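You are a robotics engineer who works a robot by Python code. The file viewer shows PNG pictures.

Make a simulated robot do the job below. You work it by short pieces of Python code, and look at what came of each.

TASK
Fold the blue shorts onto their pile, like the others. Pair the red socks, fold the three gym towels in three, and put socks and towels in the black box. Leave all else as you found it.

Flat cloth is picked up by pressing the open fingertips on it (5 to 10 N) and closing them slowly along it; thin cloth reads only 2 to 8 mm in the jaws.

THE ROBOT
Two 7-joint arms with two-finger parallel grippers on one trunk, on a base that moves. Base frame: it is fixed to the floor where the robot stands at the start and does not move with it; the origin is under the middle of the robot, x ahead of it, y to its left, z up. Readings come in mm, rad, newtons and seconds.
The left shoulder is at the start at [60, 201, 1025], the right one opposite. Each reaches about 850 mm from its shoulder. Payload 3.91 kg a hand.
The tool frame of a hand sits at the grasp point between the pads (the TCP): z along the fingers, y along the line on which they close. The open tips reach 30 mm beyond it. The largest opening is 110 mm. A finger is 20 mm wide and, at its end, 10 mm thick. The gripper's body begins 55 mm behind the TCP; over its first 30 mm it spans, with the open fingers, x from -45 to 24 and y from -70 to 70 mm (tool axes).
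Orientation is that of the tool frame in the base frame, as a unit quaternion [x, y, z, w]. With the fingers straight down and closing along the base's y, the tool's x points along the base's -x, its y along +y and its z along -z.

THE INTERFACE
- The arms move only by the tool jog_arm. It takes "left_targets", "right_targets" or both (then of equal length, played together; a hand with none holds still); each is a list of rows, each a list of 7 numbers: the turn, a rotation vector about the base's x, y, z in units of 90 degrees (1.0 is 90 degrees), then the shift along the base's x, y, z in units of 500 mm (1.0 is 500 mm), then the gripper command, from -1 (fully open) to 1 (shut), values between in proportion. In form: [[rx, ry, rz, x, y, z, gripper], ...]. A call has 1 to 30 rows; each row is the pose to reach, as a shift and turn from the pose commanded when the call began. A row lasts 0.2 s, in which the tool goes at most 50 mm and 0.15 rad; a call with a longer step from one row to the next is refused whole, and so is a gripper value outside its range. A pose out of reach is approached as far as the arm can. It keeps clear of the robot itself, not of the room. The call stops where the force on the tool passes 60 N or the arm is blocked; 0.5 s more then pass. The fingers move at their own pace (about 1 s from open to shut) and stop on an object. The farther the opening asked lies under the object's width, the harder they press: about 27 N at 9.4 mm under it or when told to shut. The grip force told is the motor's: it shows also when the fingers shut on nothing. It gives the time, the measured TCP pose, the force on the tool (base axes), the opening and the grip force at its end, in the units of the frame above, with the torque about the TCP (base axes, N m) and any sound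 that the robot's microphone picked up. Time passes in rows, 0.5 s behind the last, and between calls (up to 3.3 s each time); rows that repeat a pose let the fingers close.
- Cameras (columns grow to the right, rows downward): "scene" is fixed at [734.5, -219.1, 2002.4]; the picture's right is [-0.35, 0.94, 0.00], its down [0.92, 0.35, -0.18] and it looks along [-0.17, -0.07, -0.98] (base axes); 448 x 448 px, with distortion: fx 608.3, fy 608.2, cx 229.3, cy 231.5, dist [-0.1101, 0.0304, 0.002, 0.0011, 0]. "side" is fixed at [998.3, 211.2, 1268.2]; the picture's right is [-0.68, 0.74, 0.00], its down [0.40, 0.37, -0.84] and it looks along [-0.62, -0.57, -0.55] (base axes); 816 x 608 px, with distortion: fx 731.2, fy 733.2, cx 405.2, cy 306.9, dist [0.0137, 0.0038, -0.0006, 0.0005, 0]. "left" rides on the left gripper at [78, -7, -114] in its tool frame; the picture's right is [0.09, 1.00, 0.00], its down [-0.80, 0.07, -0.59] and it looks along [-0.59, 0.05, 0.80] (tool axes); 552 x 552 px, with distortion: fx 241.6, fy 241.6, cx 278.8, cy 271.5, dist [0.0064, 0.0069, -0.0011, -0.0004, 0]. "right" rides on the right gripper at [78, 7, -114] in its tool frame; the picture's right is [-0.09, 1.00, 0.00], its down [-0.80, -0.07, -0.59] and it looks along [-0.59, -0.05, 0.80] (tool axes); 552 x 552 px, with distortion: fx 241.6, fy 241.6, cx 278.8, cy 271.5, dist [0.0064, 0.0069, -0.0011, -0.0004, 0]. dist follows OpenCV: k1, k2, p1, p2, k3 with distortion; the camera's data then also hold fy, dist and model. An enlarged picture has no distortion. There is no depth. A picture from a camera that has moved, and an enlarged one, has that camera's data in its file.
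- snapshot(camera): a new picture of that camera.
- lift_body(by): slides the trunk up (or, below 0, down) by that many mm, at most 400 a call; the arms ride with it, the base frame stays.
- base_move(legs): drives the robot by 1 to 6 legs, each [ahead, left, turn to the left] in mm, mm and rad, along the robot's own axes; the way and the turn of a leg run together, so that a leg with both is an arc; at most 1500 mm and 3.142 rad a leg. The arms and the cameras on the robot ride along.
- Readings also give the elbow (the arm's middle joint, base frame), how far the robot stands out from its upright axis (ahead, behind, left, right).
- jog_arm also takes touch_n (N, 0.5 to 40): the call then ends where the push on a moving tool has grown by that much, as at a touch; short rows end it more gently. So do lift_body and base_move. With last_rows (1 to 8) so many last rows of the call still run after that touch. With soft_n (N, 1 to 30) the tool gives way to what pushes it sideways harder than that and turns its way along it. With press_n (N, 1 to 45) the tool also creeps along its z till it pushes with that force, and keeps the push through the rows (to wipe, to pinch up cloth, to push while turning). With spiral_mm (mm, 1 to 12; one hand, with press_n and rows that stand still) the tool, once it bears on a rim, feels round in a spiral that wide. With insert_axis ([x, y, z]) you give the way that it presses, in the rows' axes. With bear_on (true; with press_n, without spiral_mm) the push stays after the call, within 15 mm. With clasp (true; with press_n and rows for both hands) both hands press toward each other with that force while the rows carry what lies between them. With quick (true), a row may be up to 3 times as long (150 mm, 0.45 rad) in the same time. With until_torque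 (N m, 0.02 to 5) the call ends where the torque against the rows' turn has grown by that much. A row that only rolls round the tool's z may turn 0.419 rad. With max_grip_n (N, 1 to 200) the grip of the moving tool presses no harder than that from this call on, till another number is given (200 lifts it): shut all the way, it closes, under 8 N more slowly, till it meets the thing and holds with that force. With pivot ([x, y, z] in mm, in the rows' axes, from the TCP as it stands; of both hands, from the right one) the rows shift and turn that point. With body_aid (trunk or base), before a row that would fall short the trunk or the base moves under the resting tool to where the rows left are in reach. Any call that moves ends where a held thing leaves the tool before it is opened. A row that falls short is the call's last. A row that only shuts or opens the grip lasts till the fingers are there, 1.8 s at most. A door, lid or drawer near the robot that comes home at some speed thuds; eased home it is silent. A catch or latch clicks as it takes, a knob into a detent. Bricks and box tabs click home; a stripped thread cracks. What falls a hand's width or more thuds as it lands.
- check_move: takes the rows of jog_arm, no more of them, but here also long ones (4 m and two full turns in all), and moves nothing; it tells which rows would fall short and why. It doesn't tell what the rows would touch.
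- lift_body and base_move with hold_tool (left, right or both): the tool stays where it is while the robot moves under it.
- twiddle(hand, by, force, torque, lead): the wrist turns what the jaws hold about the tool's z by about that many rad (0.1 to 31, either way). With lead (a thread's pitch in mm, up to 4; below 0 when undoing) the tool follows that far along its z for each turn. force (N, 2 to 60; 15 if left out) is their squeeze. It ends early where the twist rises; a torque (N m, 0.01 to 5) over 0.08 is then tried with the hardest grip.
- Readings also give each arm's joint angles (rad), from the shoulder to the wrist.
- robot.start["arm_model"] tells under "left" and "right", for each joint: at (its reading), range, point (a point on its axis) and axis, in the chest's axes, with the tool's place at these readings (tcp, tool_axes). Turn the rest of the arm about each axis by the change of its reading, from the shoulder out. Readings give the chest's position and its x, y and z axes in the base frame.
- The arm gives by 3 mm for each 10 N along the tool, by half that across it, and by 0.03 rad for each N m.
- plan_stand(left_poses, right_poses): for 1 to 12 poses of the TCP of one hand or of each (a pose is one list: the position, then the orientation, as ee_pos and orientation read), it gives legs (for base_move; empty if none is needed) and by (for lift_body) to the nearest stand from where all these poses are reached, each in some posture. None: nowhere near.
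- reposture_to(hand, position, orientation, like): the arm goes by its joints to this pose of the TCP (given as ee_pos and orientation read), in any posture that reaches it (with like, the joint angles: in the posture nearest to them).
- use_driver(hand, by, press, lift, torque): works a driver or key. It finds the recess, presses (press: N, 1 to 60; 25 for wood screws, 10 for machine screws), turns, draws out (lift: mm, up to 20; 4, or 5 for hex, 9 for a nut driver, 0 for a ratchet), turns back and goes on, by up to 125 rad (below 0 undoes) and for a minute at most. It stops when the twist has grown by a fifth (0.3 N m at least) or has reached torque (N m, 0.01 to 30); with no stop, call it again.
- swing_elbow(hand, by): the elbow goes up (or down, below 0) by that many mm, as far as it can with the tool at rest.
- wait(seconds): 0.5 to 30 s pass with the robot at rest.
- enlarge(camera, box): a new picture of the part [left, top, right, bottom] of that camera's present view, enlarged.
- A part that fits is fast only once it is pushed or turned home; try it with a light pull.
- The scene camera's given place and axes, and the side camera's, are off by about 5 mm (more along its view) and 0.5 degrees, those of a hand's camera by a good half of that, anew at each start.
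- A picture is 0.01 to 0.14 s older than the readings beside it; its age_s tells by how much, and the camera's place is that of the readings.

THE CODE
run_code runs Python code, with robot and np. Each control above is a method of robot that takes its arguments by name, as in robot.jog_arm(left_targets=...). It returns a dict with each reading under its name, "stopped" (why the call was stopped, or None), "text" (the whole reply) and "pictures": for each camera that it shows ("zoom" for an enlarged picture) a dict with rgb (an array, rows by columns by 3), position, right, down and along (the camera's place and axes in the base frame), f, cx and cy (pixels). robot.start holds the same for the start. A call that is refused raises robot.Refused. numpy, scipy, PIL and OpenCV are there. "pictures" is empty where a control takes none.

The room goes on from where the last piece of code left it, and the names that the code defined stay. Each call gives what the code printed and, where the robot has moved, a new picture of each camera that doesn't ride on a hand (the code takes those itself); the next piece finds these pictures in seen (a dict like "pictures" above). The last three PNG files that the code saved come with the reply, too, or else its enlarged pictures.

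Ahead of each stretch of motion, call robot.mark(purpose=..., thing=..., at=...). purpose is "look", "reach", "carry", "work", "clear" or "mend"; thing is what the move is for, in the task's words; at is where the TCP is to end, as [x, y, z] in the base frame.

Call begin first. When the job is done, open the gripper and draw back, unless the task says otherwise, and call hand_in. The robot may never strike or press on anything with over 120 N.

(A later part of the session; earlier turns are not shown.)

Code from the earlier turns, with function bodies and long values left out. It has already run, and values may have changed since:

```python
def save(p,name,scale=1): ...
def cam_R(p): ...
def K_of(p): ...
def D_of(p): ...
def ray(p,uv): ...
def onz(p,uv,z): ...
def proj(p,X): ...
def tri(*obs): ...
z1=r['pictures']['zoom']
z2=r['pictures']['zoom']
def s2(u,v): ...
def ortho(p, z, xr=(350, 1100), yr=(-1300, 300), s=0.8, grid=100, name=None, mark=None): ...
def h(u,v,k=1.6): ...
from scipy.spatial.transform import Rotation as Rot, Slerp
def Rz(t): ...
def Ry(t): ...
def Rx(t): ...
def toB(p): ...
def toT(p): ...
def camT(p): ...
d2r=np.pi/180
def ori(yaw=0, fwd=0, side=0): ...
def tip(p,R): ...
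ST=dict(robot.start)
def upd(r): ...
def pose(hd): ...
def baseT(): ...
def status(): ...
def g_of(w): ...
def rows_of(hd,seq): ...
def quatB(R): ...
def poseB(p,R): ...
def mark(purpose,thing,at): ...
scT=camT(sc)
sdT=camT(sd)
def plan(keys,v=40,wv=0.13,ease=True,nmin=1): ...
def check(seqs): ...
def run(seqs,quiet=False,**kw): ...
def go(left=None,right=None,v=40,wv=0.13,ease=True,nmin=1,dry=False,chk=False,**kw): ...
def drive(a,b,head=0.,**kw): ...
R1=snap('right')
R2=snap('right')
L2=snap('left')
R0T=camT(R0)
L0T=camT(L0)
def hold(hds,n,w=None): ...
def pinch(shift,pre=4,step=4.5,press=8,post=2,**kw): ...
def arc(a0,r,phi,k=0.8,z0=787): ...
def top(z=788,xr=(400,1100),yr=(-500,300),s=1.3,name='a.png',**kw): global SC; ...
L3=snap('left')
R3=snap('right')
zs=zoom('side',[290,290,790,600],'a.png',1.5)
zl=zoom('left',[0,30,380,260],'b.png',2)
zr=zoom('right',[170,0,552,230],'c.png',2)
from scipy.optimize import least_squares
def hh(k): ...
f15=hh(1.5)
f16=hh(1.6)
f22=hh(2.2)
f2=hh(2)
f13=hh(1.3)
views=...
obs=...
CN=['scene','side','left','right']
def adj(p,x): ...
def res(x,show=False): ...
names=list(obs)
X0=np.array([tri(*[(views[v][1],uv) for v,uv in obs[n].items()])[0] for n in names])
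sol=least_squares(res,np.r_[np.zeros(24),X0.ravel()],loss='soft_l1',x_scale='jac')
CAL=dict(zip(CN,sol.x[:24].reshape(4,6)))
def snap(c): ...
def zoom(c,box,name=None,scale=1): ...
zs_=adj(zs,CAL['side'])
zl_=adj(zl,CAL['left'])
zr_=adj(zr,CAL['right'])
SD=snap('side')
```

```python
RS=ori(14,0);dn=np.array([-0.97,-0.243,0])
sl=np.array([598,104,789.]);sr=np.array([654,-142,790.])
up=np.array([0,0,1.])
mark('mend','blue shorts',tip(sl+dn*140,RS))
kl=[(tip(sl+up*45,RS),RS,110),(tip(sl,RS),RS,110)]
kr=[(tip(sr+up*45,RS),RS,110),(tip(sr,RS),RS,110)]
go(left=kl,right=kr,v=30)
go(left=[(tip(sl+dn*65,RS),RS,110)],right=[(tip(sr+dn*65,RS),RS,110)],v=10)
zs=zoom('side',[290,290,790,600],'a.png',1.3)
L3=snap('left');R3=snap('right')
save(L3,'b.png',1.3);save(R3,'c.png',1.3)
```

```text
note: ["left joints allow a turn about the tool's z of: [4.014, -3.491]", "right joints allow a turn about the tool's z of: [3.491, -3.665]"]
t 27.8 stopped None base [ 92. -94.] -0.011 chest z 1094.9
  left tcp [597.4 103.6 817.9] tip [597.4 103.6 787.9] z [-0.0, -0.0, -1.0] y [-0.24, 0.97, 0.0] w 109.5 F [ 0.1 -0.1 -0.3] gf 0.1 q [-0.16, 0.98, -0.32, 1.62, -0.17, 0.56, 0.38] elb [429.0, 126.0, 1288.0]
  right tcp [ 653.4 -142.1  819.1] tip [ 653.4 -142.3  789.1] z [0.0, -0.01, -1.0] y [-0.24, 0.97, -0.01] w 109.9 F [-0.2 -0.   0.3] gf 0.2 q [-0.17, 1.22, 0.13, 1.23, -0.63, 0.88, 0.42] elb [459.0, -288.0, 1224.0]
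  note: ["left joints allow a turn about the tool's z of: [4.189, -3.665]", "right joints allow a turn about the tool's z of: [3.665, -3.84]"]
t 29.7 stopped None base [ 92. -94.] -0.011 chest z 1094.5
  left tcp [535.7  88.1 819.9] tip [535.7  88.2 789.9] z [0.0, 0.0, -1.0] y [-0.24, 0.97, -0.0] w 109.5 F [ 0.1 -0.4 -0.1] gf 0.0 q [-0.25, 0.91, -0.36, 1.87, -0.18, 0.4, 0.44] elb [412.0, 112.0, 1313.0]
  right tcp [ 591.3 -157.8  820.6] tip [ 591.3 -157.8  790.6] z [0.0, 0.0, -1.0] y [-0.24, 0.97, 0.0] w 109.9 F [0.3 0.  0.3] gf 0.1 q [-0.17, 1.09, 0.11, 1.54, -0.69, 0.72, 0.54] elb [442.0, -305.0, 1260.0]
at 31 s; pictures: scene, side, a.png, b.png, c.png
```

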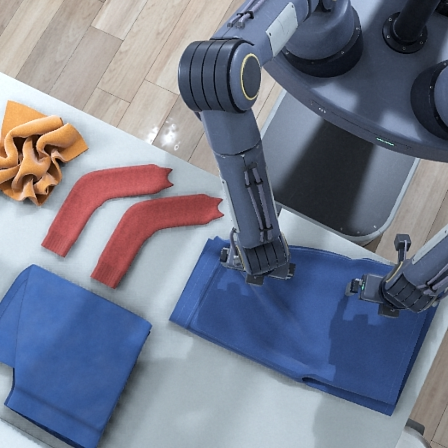

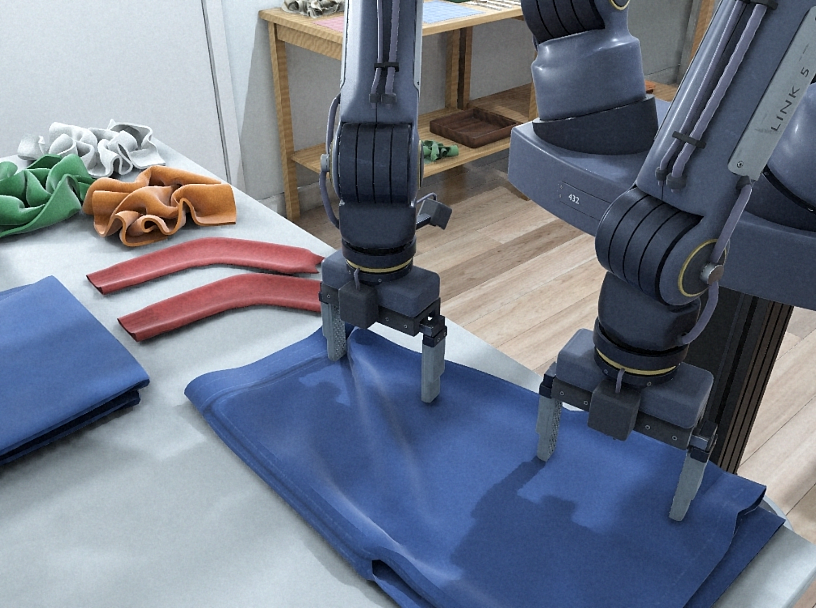

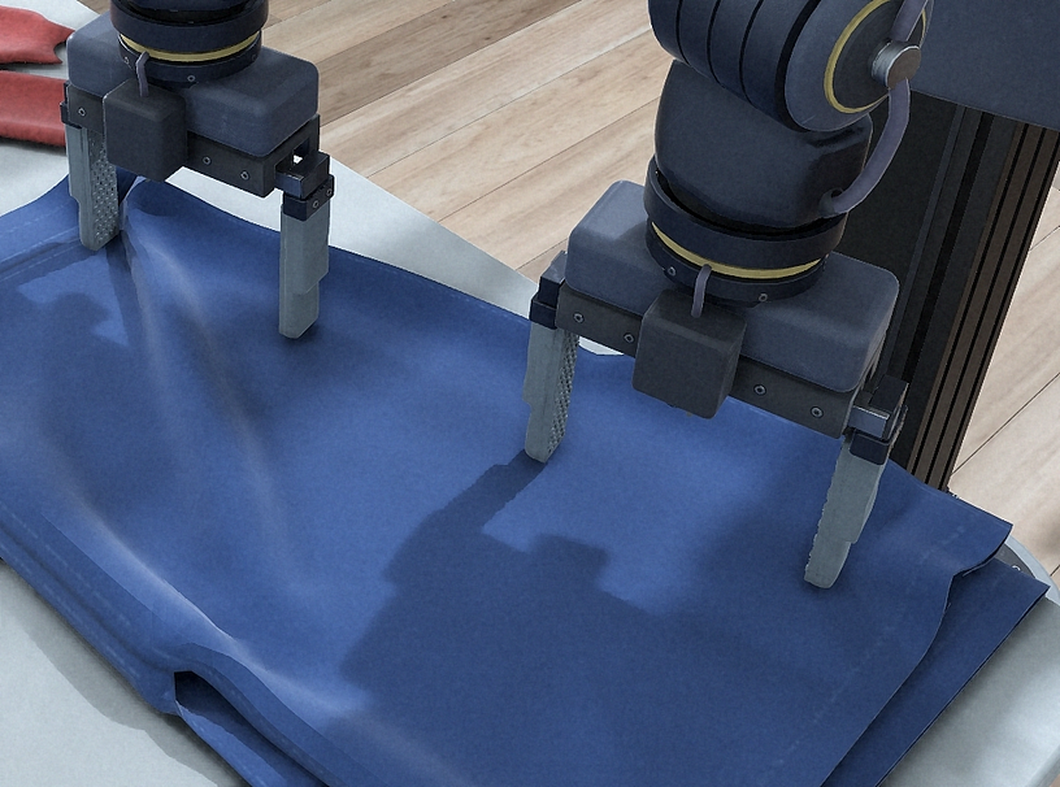

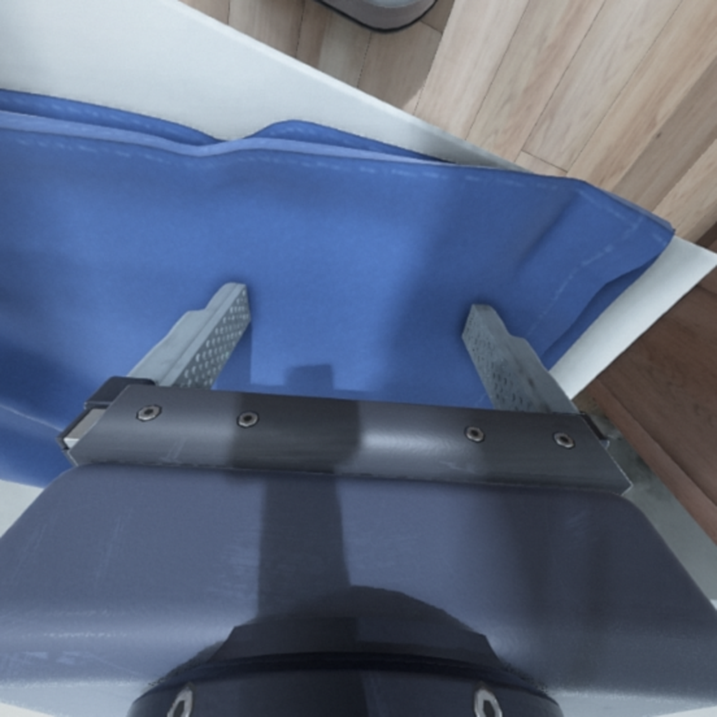

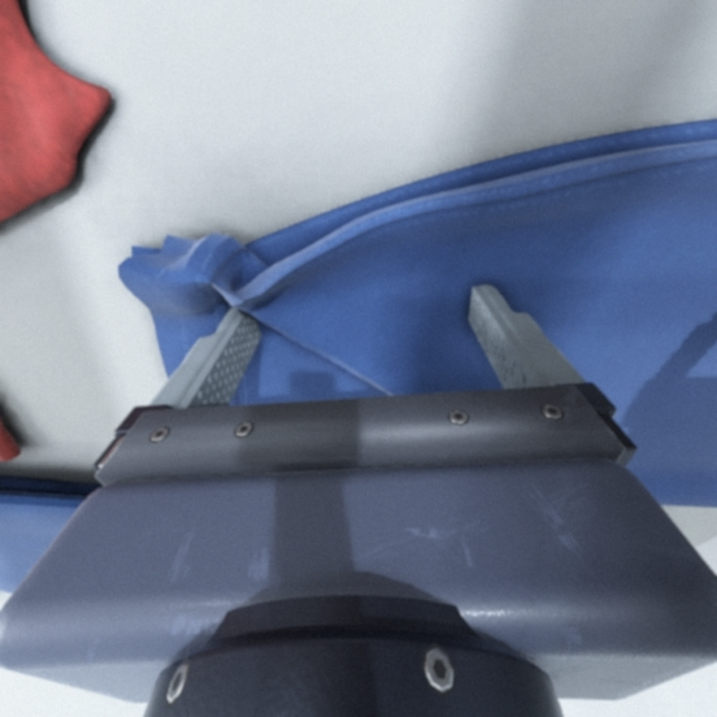

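```python
pl,_=pose('left');pr,_=pose('right')
go(left=[(pl+dn*30+[0,0,0],RS,110),(pl+dn*62+[0,0,2],RS,110),(pl+dn*72+[0,0,25],RS,110)],
   right=[(pr+[-18,-14,2],RS,110),(pr+[-42,-30,3],RS,110),(pr+[-50,-33,28],RS,110)],v=12)
top(790,xr=(400,900),yr=(-400,300),s=1.6,name='a.png')
zs=zoom('side',[170,290,790,608],'b.png',1.3)
R3=snap('right');save(R3,'c.png',1.3)
```

```text
note: ["left joints allow a turn about the tool's z of: [4.363, -3.665]", "right joints allow a turn about the tool's z of: [3.84, -3.84]"]
t 33.7 stopped None base [ 92. -94.] -0.011 chest z 1094.5
  left tcp [466.5  70.8 844.5] tip [466.5  70.8 814.5] z [0.0, 0.0, -1.0] y [-0.24, 0.97, 0.0] w 109.5 F [ 0.  -0.1  0. ] gf 0.0 q [-0.41, 0.8, -0.42, 2.13, -0.17, 0.3, 0.52] elb [375.0, 95.0, 1349.0]
  right tcp [ 540.7 -190.9  848.7] tip [ 540.7 -190.9  818.7] z [-0.0, 0.0, -1.0] y [-0.24, 0.97, 0.0] w 109.9 F [-0.   0.1  0.1] gf 0.1 q [-0.17, 0.91, 0.08, 1.79, -0.71, 0.64, 0.57] elb [410.0, -329.0, 1304.0]
at 34 s; pictures: scene, side, a.png, b.png, c.png
```

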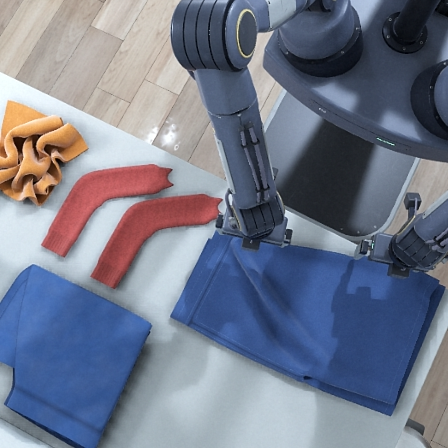

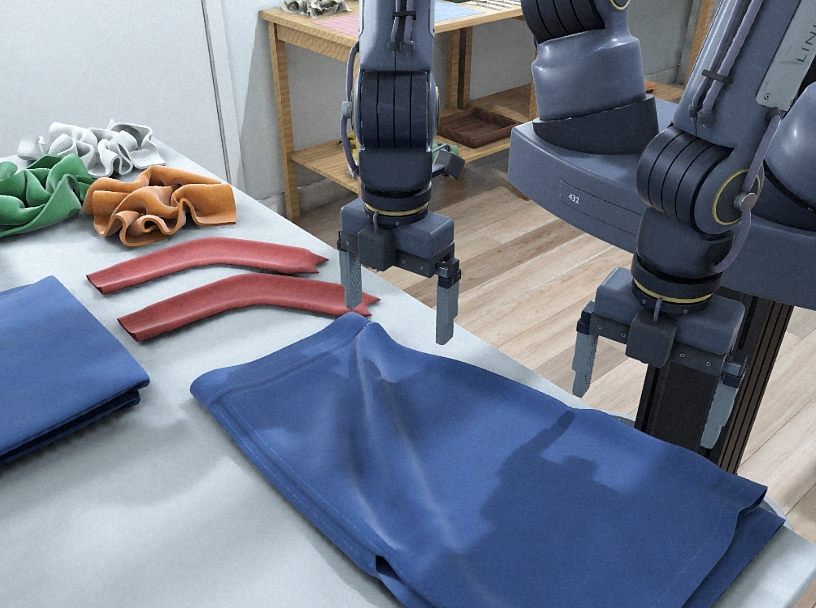

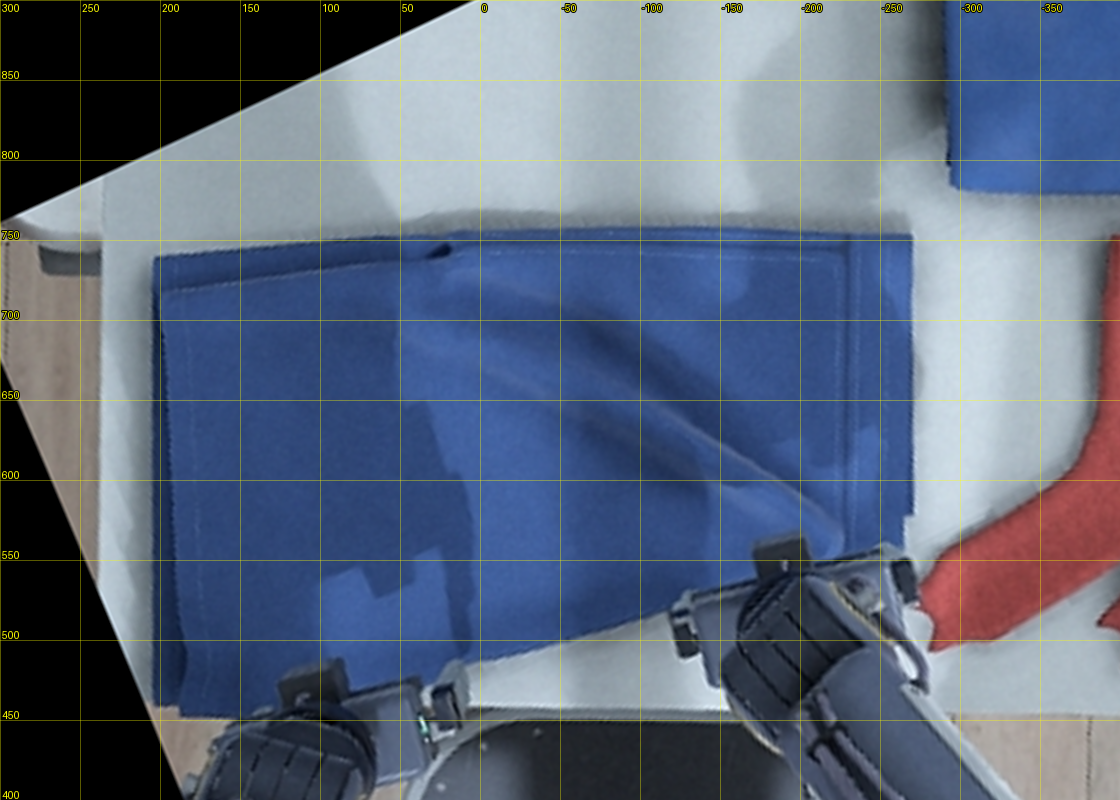

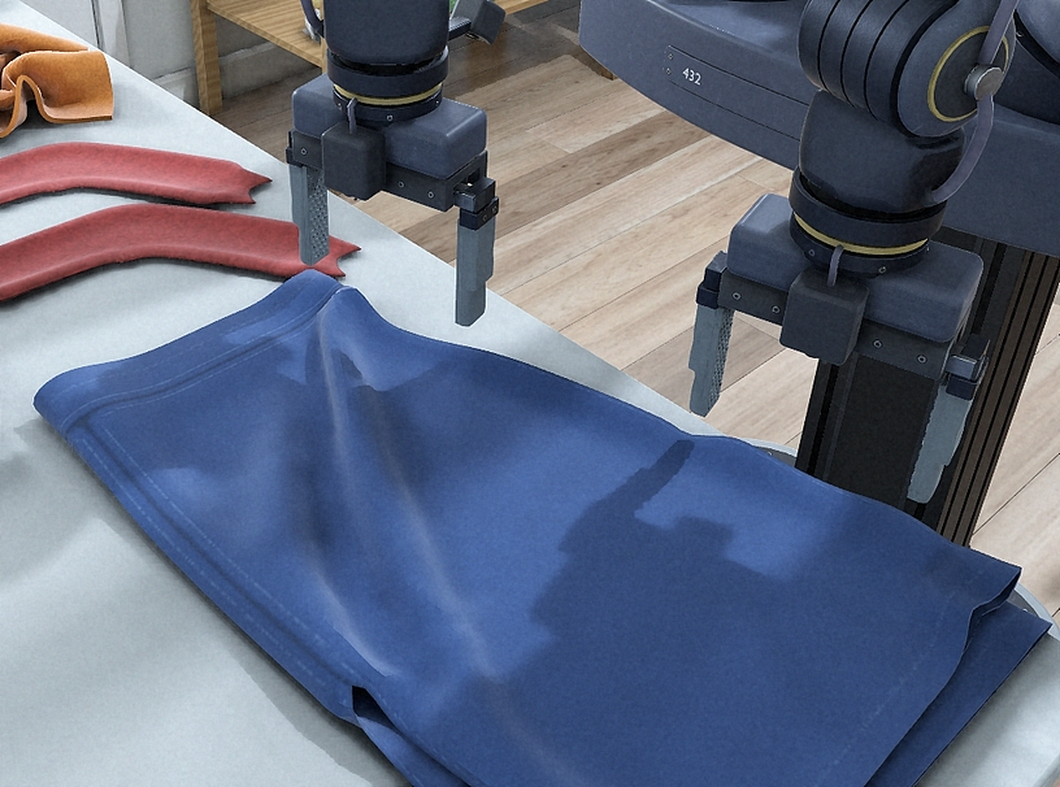

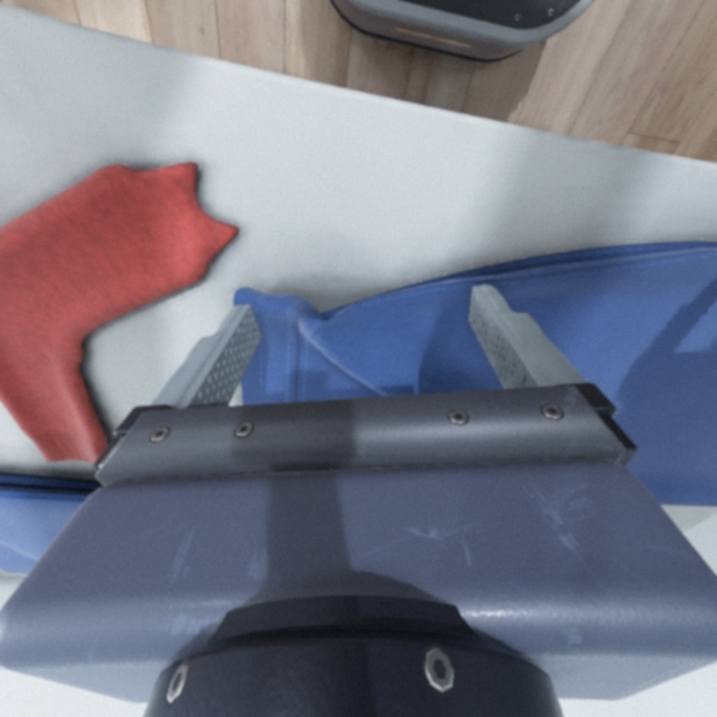

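```python
R0_=ori(0,0)
kl=[(tip([610,65,830],R0_),ori(8),100),(tip([705,12,825],R0_),R0_,90),(tip([714,3,805],R0_),R0_,90),(tip([714,3,794],R0_),R0_,90)]
kr=[(tip([530,-160,830],R0_),ori(8),100),(tip([513,-35,825],R0_),R0_,90),(tip([510,3,808],R0_),R0_,90),(tip([510,3,794],R0_),R0_,90)]
q=go(left=kl,right=kr,v=35,dry=True)
# look ahead: lift and quarter turn
def pairpose(c,yaw,half,fwd=0):
    d=Rz(yaw*d2r)@np.array([half,0,0]);R=ori(yaw,fwd)
    return (tip(np.array(c)+d,R),R,0),(tip(np.array(c)-d,R),R,0)
ks=[pairpose([612,3,1060],0,102),pairpose([612,-40,1075],45,102,15),pairpose([620,-94,1075],90,102,35)]
q=go(left=kl+[k[0] for k in ks],right=kr+[k[1] for k in ks],v=35,dry=True)
```

```text
check 12 rows: every row is in reach
check 41 rows: every row is in reach
at 34 s; pictures: scene, side
```

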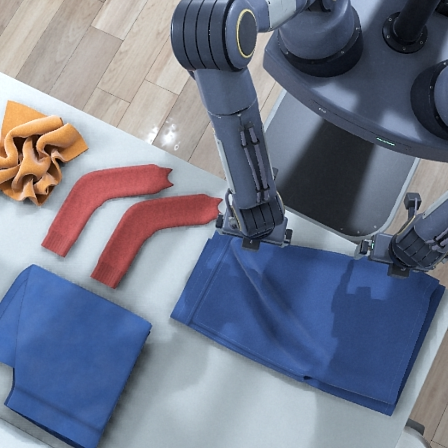

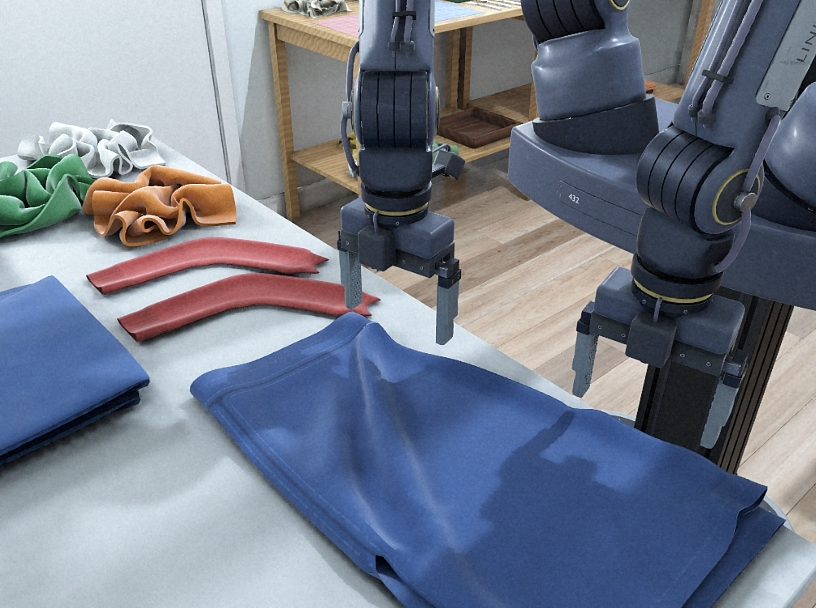

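```python
mark('reach','blue shorts',kl[-1][0])
go(left=kl,right=kr,v=35)
pinch({'left':[0,0,0],'right':[0,0,0]},pre=7,step=5,press=9)
zs=zoom('side',[170,290,790,608],'a.png',1.3)
L3=snap('left');R3=snap('right');save(L3,'b.png',1.3);save(R3,'c.png',1.3)
```

```text
note: ["left joints allow a turn about the tool's z of: [3.665, -2.618]", "right joints allow a turn about the tool's z of: [2.967, -4.363]"]
t 36.5 stopped None base [ 92. -94.] -0.011 chest z 1094.9
  left tcp [713.8   3.5 823.5] tip [713.8   3.5 793.5] z [0.0, -0.0, -1.0] y [-0.0, 1.0, -0.0] w 90.3 F [-0.   0.2  0.2] gf 0.1 q [-0.22, 1.27, -0.21, 0.99, -0.18, 0.94, 0.28] elb [468.0, 73.0, 1213.0]
  right tcp [510.1   3.7 824.3] tip [510.1   3.6 794.3] z [0.0, -0.0, -1.0] y [0.01, 1.0, -0.0] w 91.0 F [-0.1 -0.   0.4] gf 0.0 q [-0.58, 1.21, 0.07, 1.52, -0.56, 0.71, 1.09] elb [412.0, -176.0, 1268.0]
  note: ['left_mean force: [-0.58, 0.68, 8.25]', 'right_mean force: [0.22, -0.54, 8.27]', "left joints allow a turn about the tool's z of: [3.665, -2.618]", "right joints allow a turn about the tool's z of: [2.793, -4.363]"]
t 44.4 stopped None base [ 92. -94.] -0.011 chest z 1095.0
  left tcp [714.3   4.1 813.8] tip [714.3   4.1 783.8] z [0.0, 0.0, -1.0] y [-0.0, 1.0, 0.0] w 6.7 F [-0.5  1.5  8.6] gf 17.5 q [-0.21, 1.3, -0.21, 0.98, -0.18, 0.94, 0.28] elb [470.0, 72.0, 1205.0]
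  right tcp [511.4   3.2 815.5] tip [511.5   3.1 785.5] z [0.0, -0.0, -1.0] y [0.01, 1.0, -0.0] w 7.8 F [ 1.3 -1.   8.8] gf 15.2 q [-0.58, 1.23, 0.06, 1.5, -0.56, 0.7, 1.09] elb [415.0, -172.0, 1261.0]
at 44 s; pictures: scene, side, a.png, b.png, c.png
```

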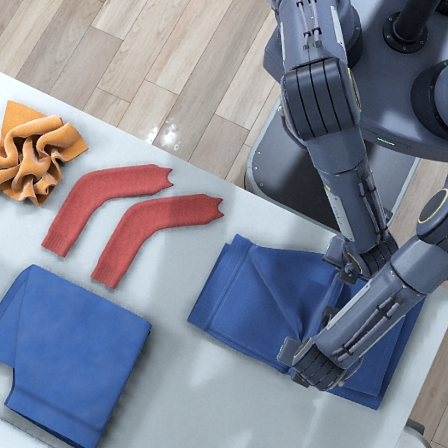

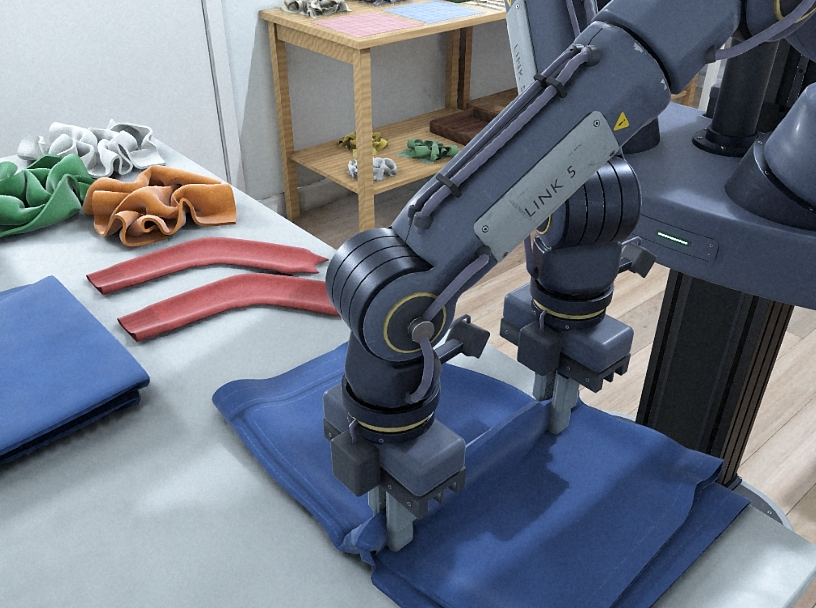

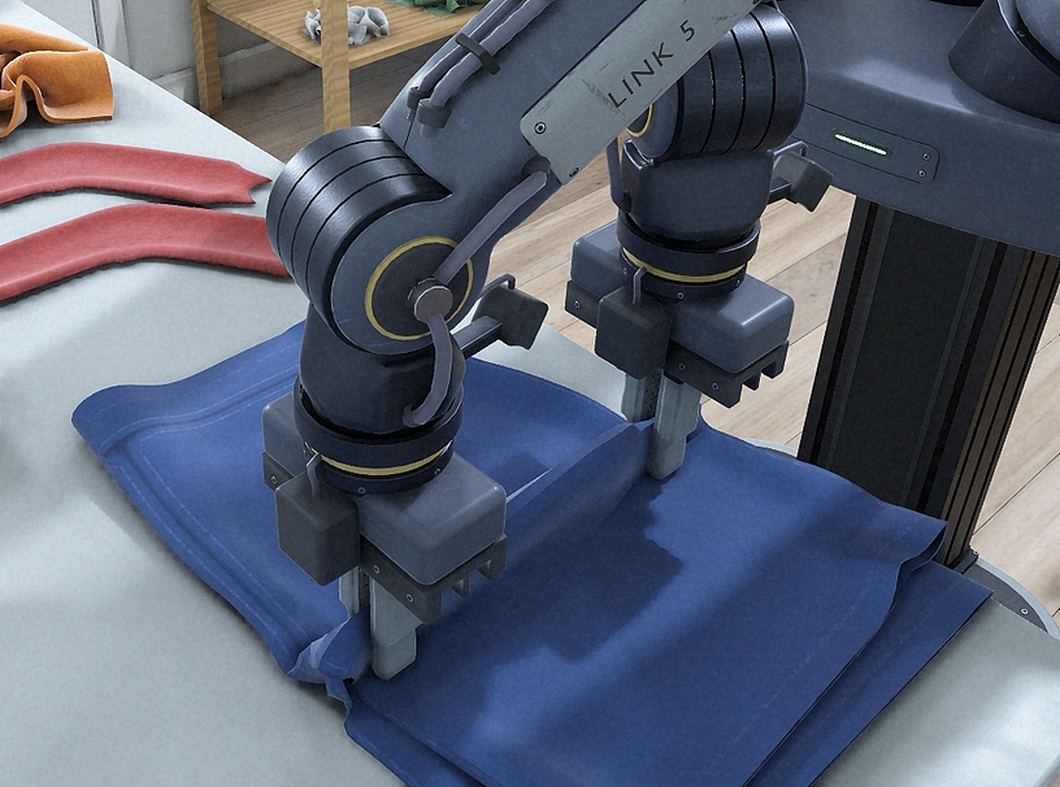

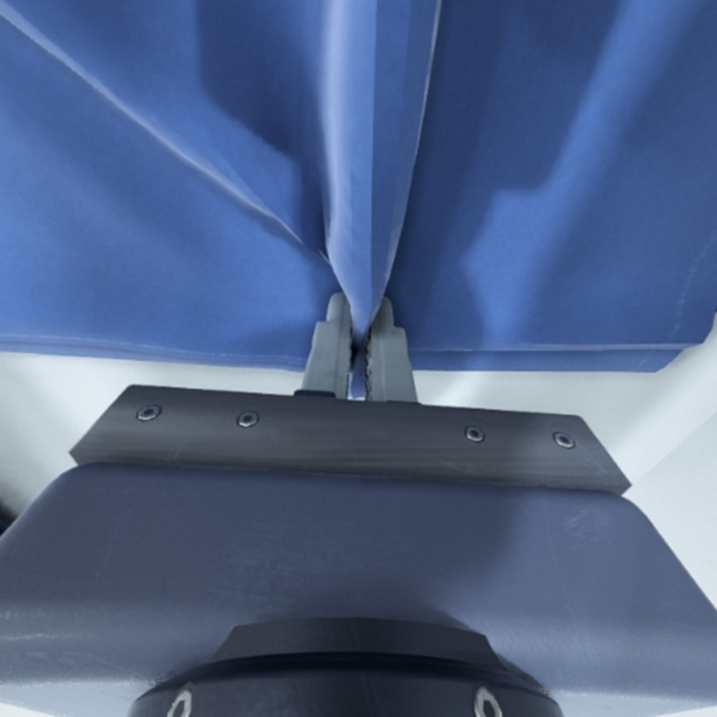

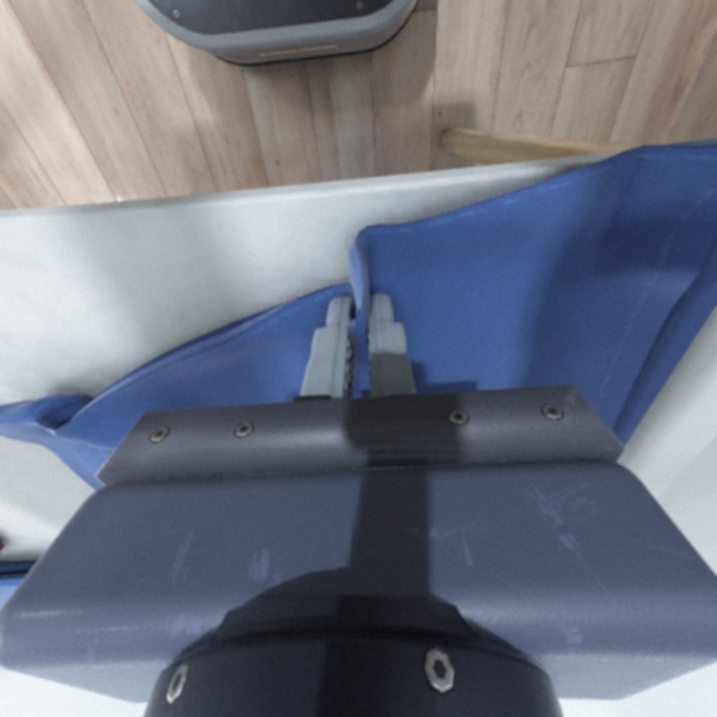

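```python
k1=pairpose([613,3.5,880],0,102)
mark('carry','blue shorts',[820,-332,850])
go(left=[k1[0]],right=[k1[1]],v=22)
zs=zoom('side',[170,290,790,608],'a.png',1.3)
L3=snap('left');R3=snap('right');save(L3,'b.png',1.3);save(R3,'c.png',1.3)
```

```text
note: ["left joints allow a turn about the tool's z of: [3.665, -2.443]", "right joints allow a turn about the tool's z of: [2.967, -4.363]"]
t 46.0 stopped None base [ 92. -94.] -0.011 chest z 1094.9
  left tcp [714.    3.1 905.5] tip [713.8   3.1 875.5] z [-0.0, -0.0, -1.0] y [-0.0, 1.0, -0.0] w 6.7 F [-0.7  0.  -1.2] gf 16.8 q [-0.26, 1.13, -0.2, 1.01, -0.18, 1.08, 0.28] elb [447.0, 78.0, 1259.0]
  right tcp [510.1   3.2 906.6] tip [509.8   3.1 876.6] z [-0.01, -0.0, -1.0] y [-0.01, 1.0, -0.0] w 7.4 F [ 0.6  0.1 -0.8] gf 15.2 q [-0.6, 1.03, 0.12, 1.53, -0.5, 0.87, 1.03] elb [388.0, -204.0, 1314.0]
at 46 s; pictures: scene, side, a.png, b.png, c.png
```

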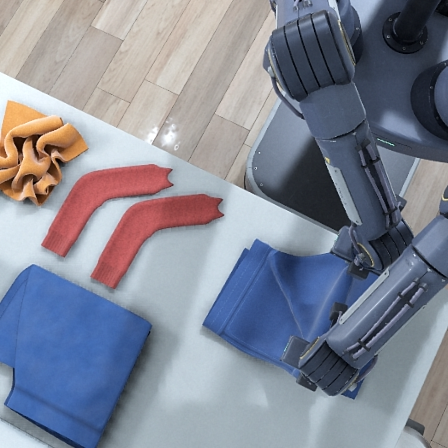

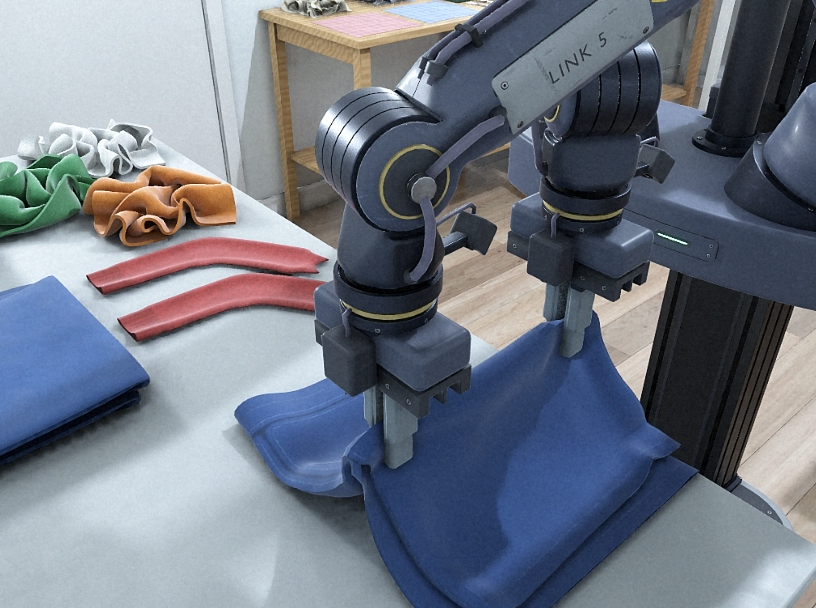

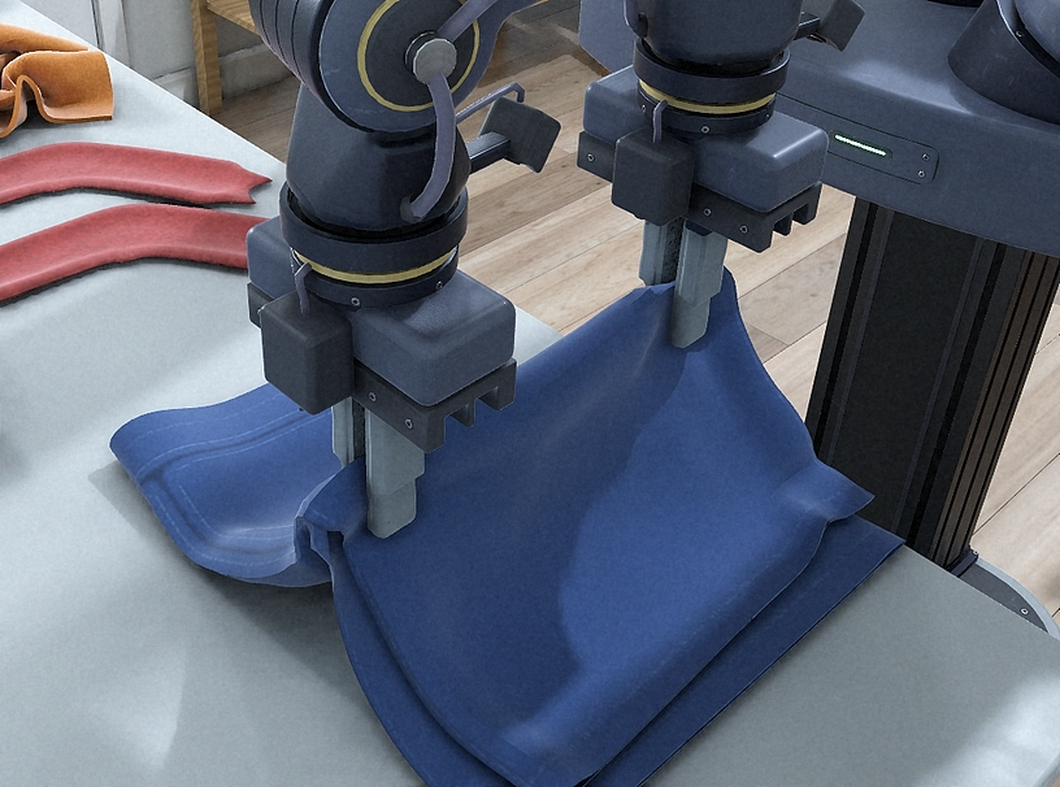

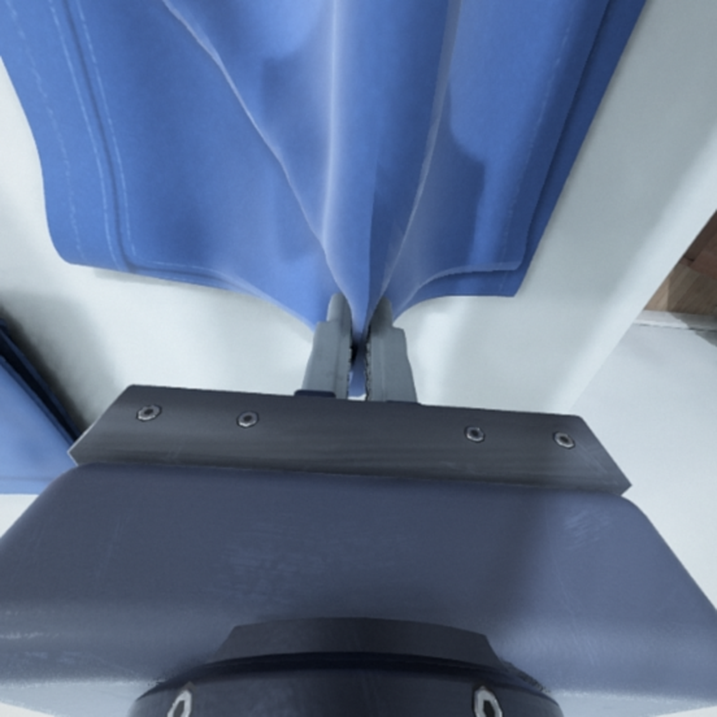

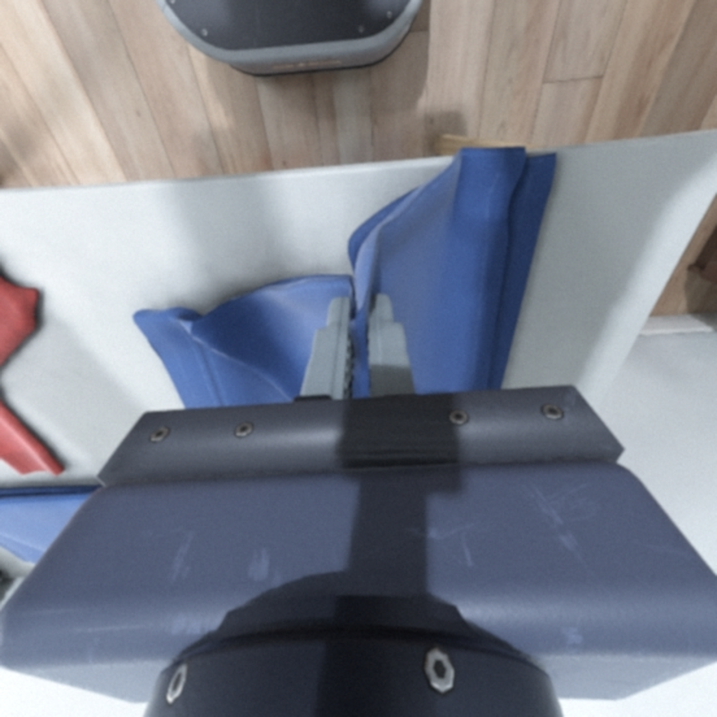

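```python
ks=[pairpose([613,3,1030],0,102),pairpose([613,-25,1080],30,102,8),pairpose([622,-94,1090],90,102,35)]
go(left=[k[0] for k in ks],right=[k[1] for k in ks],v=32,wv=0.11)
zs=snap('side');save(zs,'a.png',1.3)
print(ST['left_width'],ST['right_width'])
```

```text
note: ["left joints allow a turn about the tool's z of: [5.585, -2.094]", "right joints allow a turn about the tool's z of: [5.236, -2.443]"]
t 52.3 stopped None base [ 92. -94.] -0.011 chest z 1095.1
  left tcp [ 605.4    7.4 1114.4] tip [ 622.7    7.5 1089.8] z [0.57, 0.0, -0.82] y [-0.82, 0.0, -0.57] w 6.7 F [-0.4 -0.5 -1.5] gf 16.5 q [-0.75, 0.35, -0.39, 1.84, -0.71, 0.62, 2.4] elb [239.0, 140.0, 1420.0]
  right tcp [ 604.7 -196.  1113.5] tip [ 621.7 -196.  1088.8] z [0.57, 0.0, -0.82] y [-0.82, 0.01, -0.57] w 7.4 F [-0.6  0.5 -1.2] gf 14.3 q [-0.22, 0.36, 0.29, 1.82, -0.99, 0.78, -0.55] elb [264.0, -381.0, 1401.0]
6.7 7.4
at 53 s; pictures: scene, side, a.png
```

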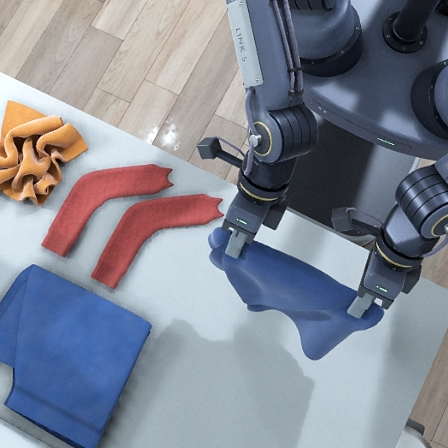

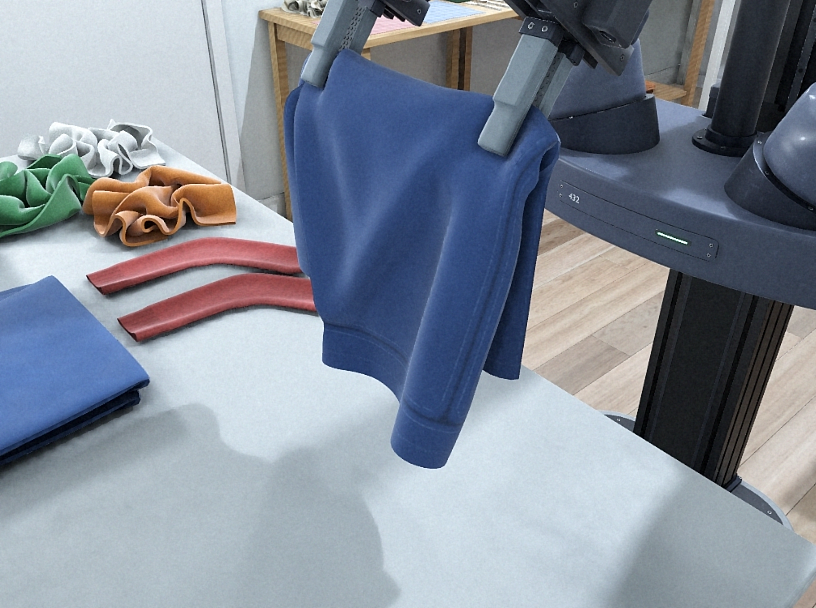

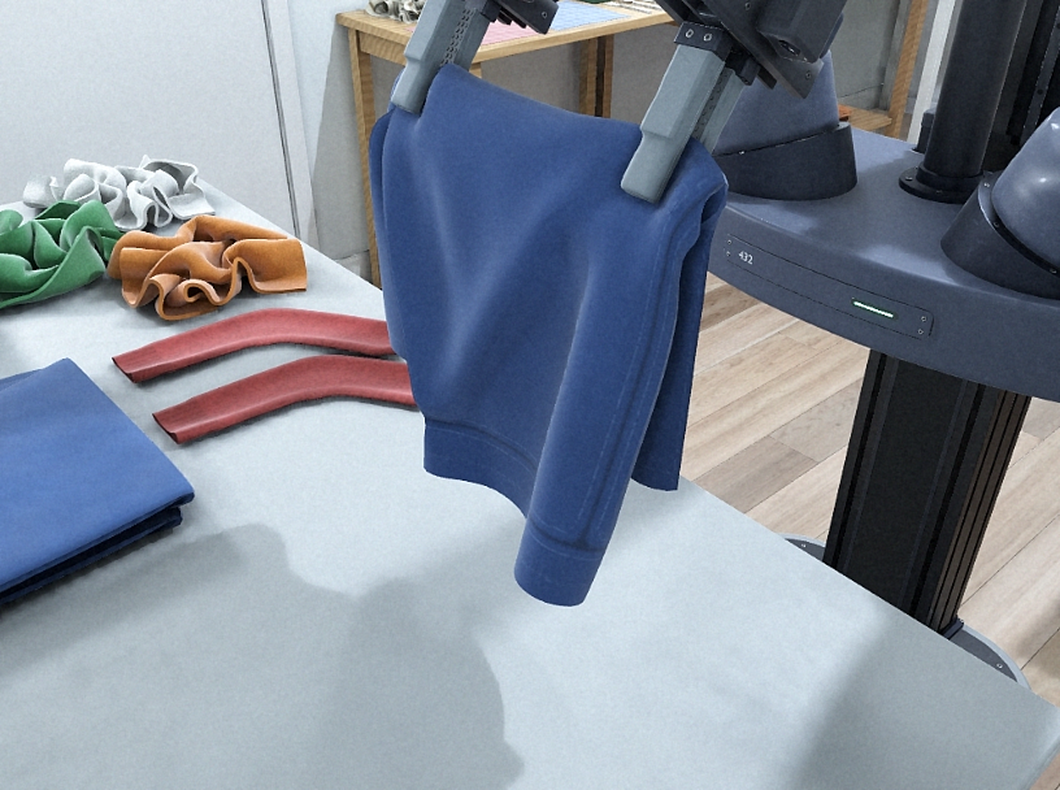

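```python
SC=snap('scene');SD=snap('side')
zc=zoom('scene',[190,210,400,380],'a.png',2)
L3=snap('left');R3=snap('right');save(L3,'b.png',1.3);save(R3,'c.png',1.3)
print('waist L',tri((SC,(313,359)),(SD,(415,465))),'waist R',tri((SC,(250,310)),(SD,(326,364))))
scC=adj(scT,CAL['scene']);sdC=adj(sdT,CAL['side'])
z1C=adj(camT(z1),CAL['scene']);z2C=adj(camT(z2),CAL['side'])
print('pile near left',tri((z1C,(343,189)),(z2C,(398,325))),'near right',tri((z1C,(80,54)),(z2C,(154,65))))
print('pile far right waist',tri((z1C,(18,368)),(adj(R2,CAL['right']),f16(199,403))))
print('pile far left waist',onz(adj(R2,CAL['right']),f16(406,386),803))
Lc=adj(L0T,CAL['left']); print('skirting',onz(Lc,f16(690,447),0),onz(Lc,f16(760,455),0))
```

```text
waist L (array([704.6,  12.8, 866.3]), [4.0, 4.0]) waist R (array([ 677. , -132.6,  865. ]), [0.1, 0.1])
pile near left (array([ 784.9, -289.8,  810.3]), [0.6, 0.6]) near right (array([ 782.7, -562. ,  807.3]), [0.7, 0.7])
pile far right waist (array([1049. , -473.1,  805.6]), [2.9, 2.9])
pile far left waist [1051.8 -284.1  803. ]
skirting [1105.4 1060.2    0. ] [1092.6 1325.1    0. ]
at 53 s; pictures: a.png, b.png, c.png
```

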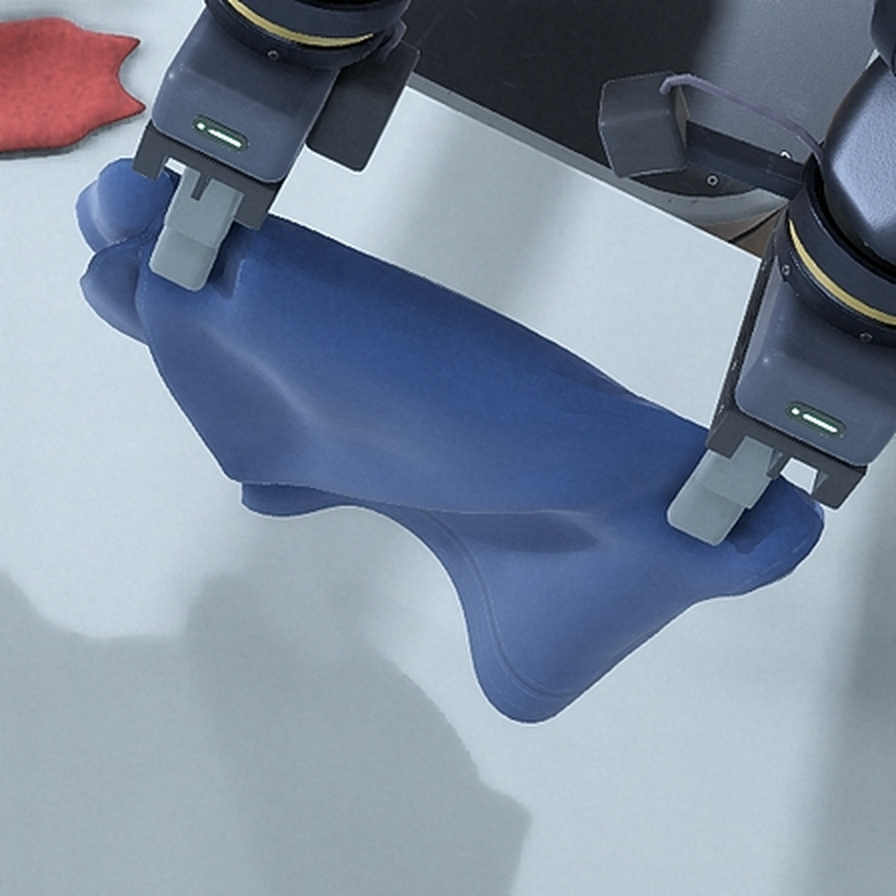

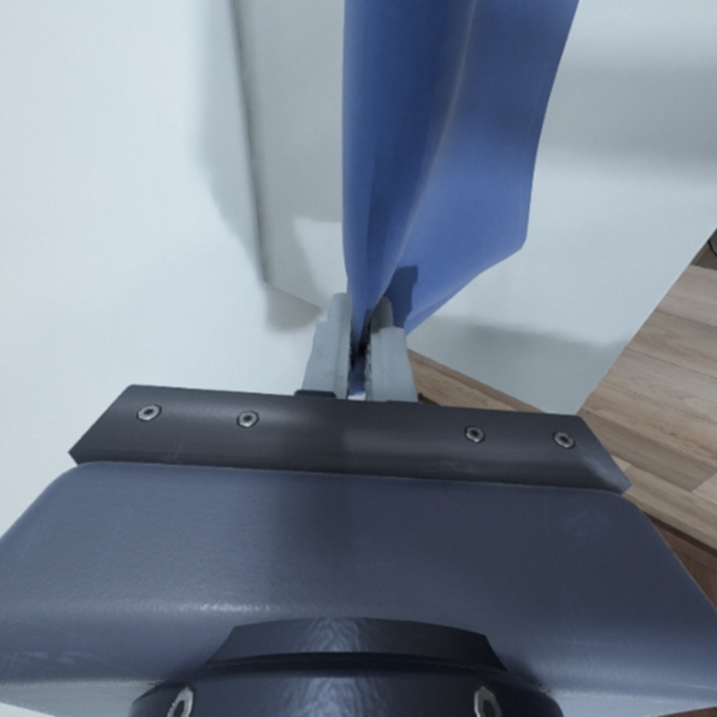

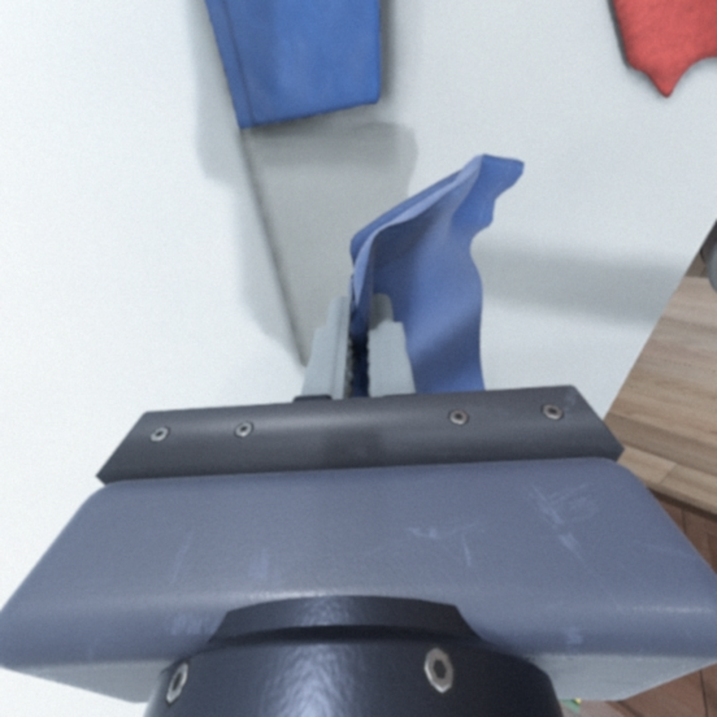

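```python
mark('carry','blue shorts',[800,-329,850])
drive(250,-433,0)
status()
def pp(a,z,fwd,half=105,b=-433): return pairpose([a,b,z],90,half,fwd)
ks=[pp(940,1075,35),pp(972,1045,35)]
rest=[pp(974,985,35),pp(900,905,40),pp(820,830,45)]
go(left=[k[0] for k in ks+rest],right=[k[1] for k in ks+rest],v=25,dry=True)
go(left=[k[0] for k in ks],right=[k[1] for k in ks],v=22)
SC=snap('scene');SD=snap('side')
L3=snap('left');R3=snap('right');save(L3,'b.png',1.3);save(R3,'c.png',1.3)
```

```text
t 55.6 stopped None base [ 248. -440.] -0.018 chest z 1095.1
  left tcp [ 761.  -338.9 1114.7] tip [ 778.2 -338.8 1090.1] z [0.57, 0.0, -0.82] y [-0.82, 0.0, -0.57] w 6.7 F [-0.4 -0.3 -1.7] gf 16.6 q [-0.75, 0.35, -0.39, 1.84, -0.71, 0.62, 2.4] elb [395.0, -206.0, 1421.0]
  right tcp [ 760.  -542.3 1113.9] tip [ 777.  -542.2 1089.2] z [0.57, 0.0, -0.82] y [-0.82, -0.0, -0.57] w 7.4 F [-0.2  0.5 -1.3] gf 14.5 q [-0.21, 0.36, 0.29, 1.82, -0.99, 0.77, -0.56] elb [419.0, -729.0, 1401.0]
check 22 rows: every row is in reach
  note: ["left joints allow a turn about the tool's z of: [5.236, -1.745]", "right joints allow a turn about the tool's z of: [4.712, -2.094]"]
t 59.2 stopped None base [ 248. -440.] -0.018 chest z 1095.1
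  left tcp [ 955.1 -329.5 1069.4] tip [ 972.3 -329.5 1044.8] z [0.57, 0.0, -0.82] y [-0.82, 0.0, -0.57] w 6.7 F [-0.2 -3.  -1.7] gf 16.3 q [-0.35, 0.85, -0.22, 1.11, -0.43, 0.68, 1.99] elb [548.0, -249.0, 1334.0]
  right tcp [ 955.7 -537.6 1069.2] tip [ 972.9 -537.5 1044.6] z [0.57, 0.0, -0.82] y [-0.82, -0.0, -0.57] w 7.4 F [-0.3  3.4 -1.2] gf 14.3 q [-0.14, 0.9, 0.28, 1.06, -0.93, 0.84, -0.91] elb [565.0, -682.0, 1305.0]
at 62 s; pictures: scene, side, b.png, c.png
```

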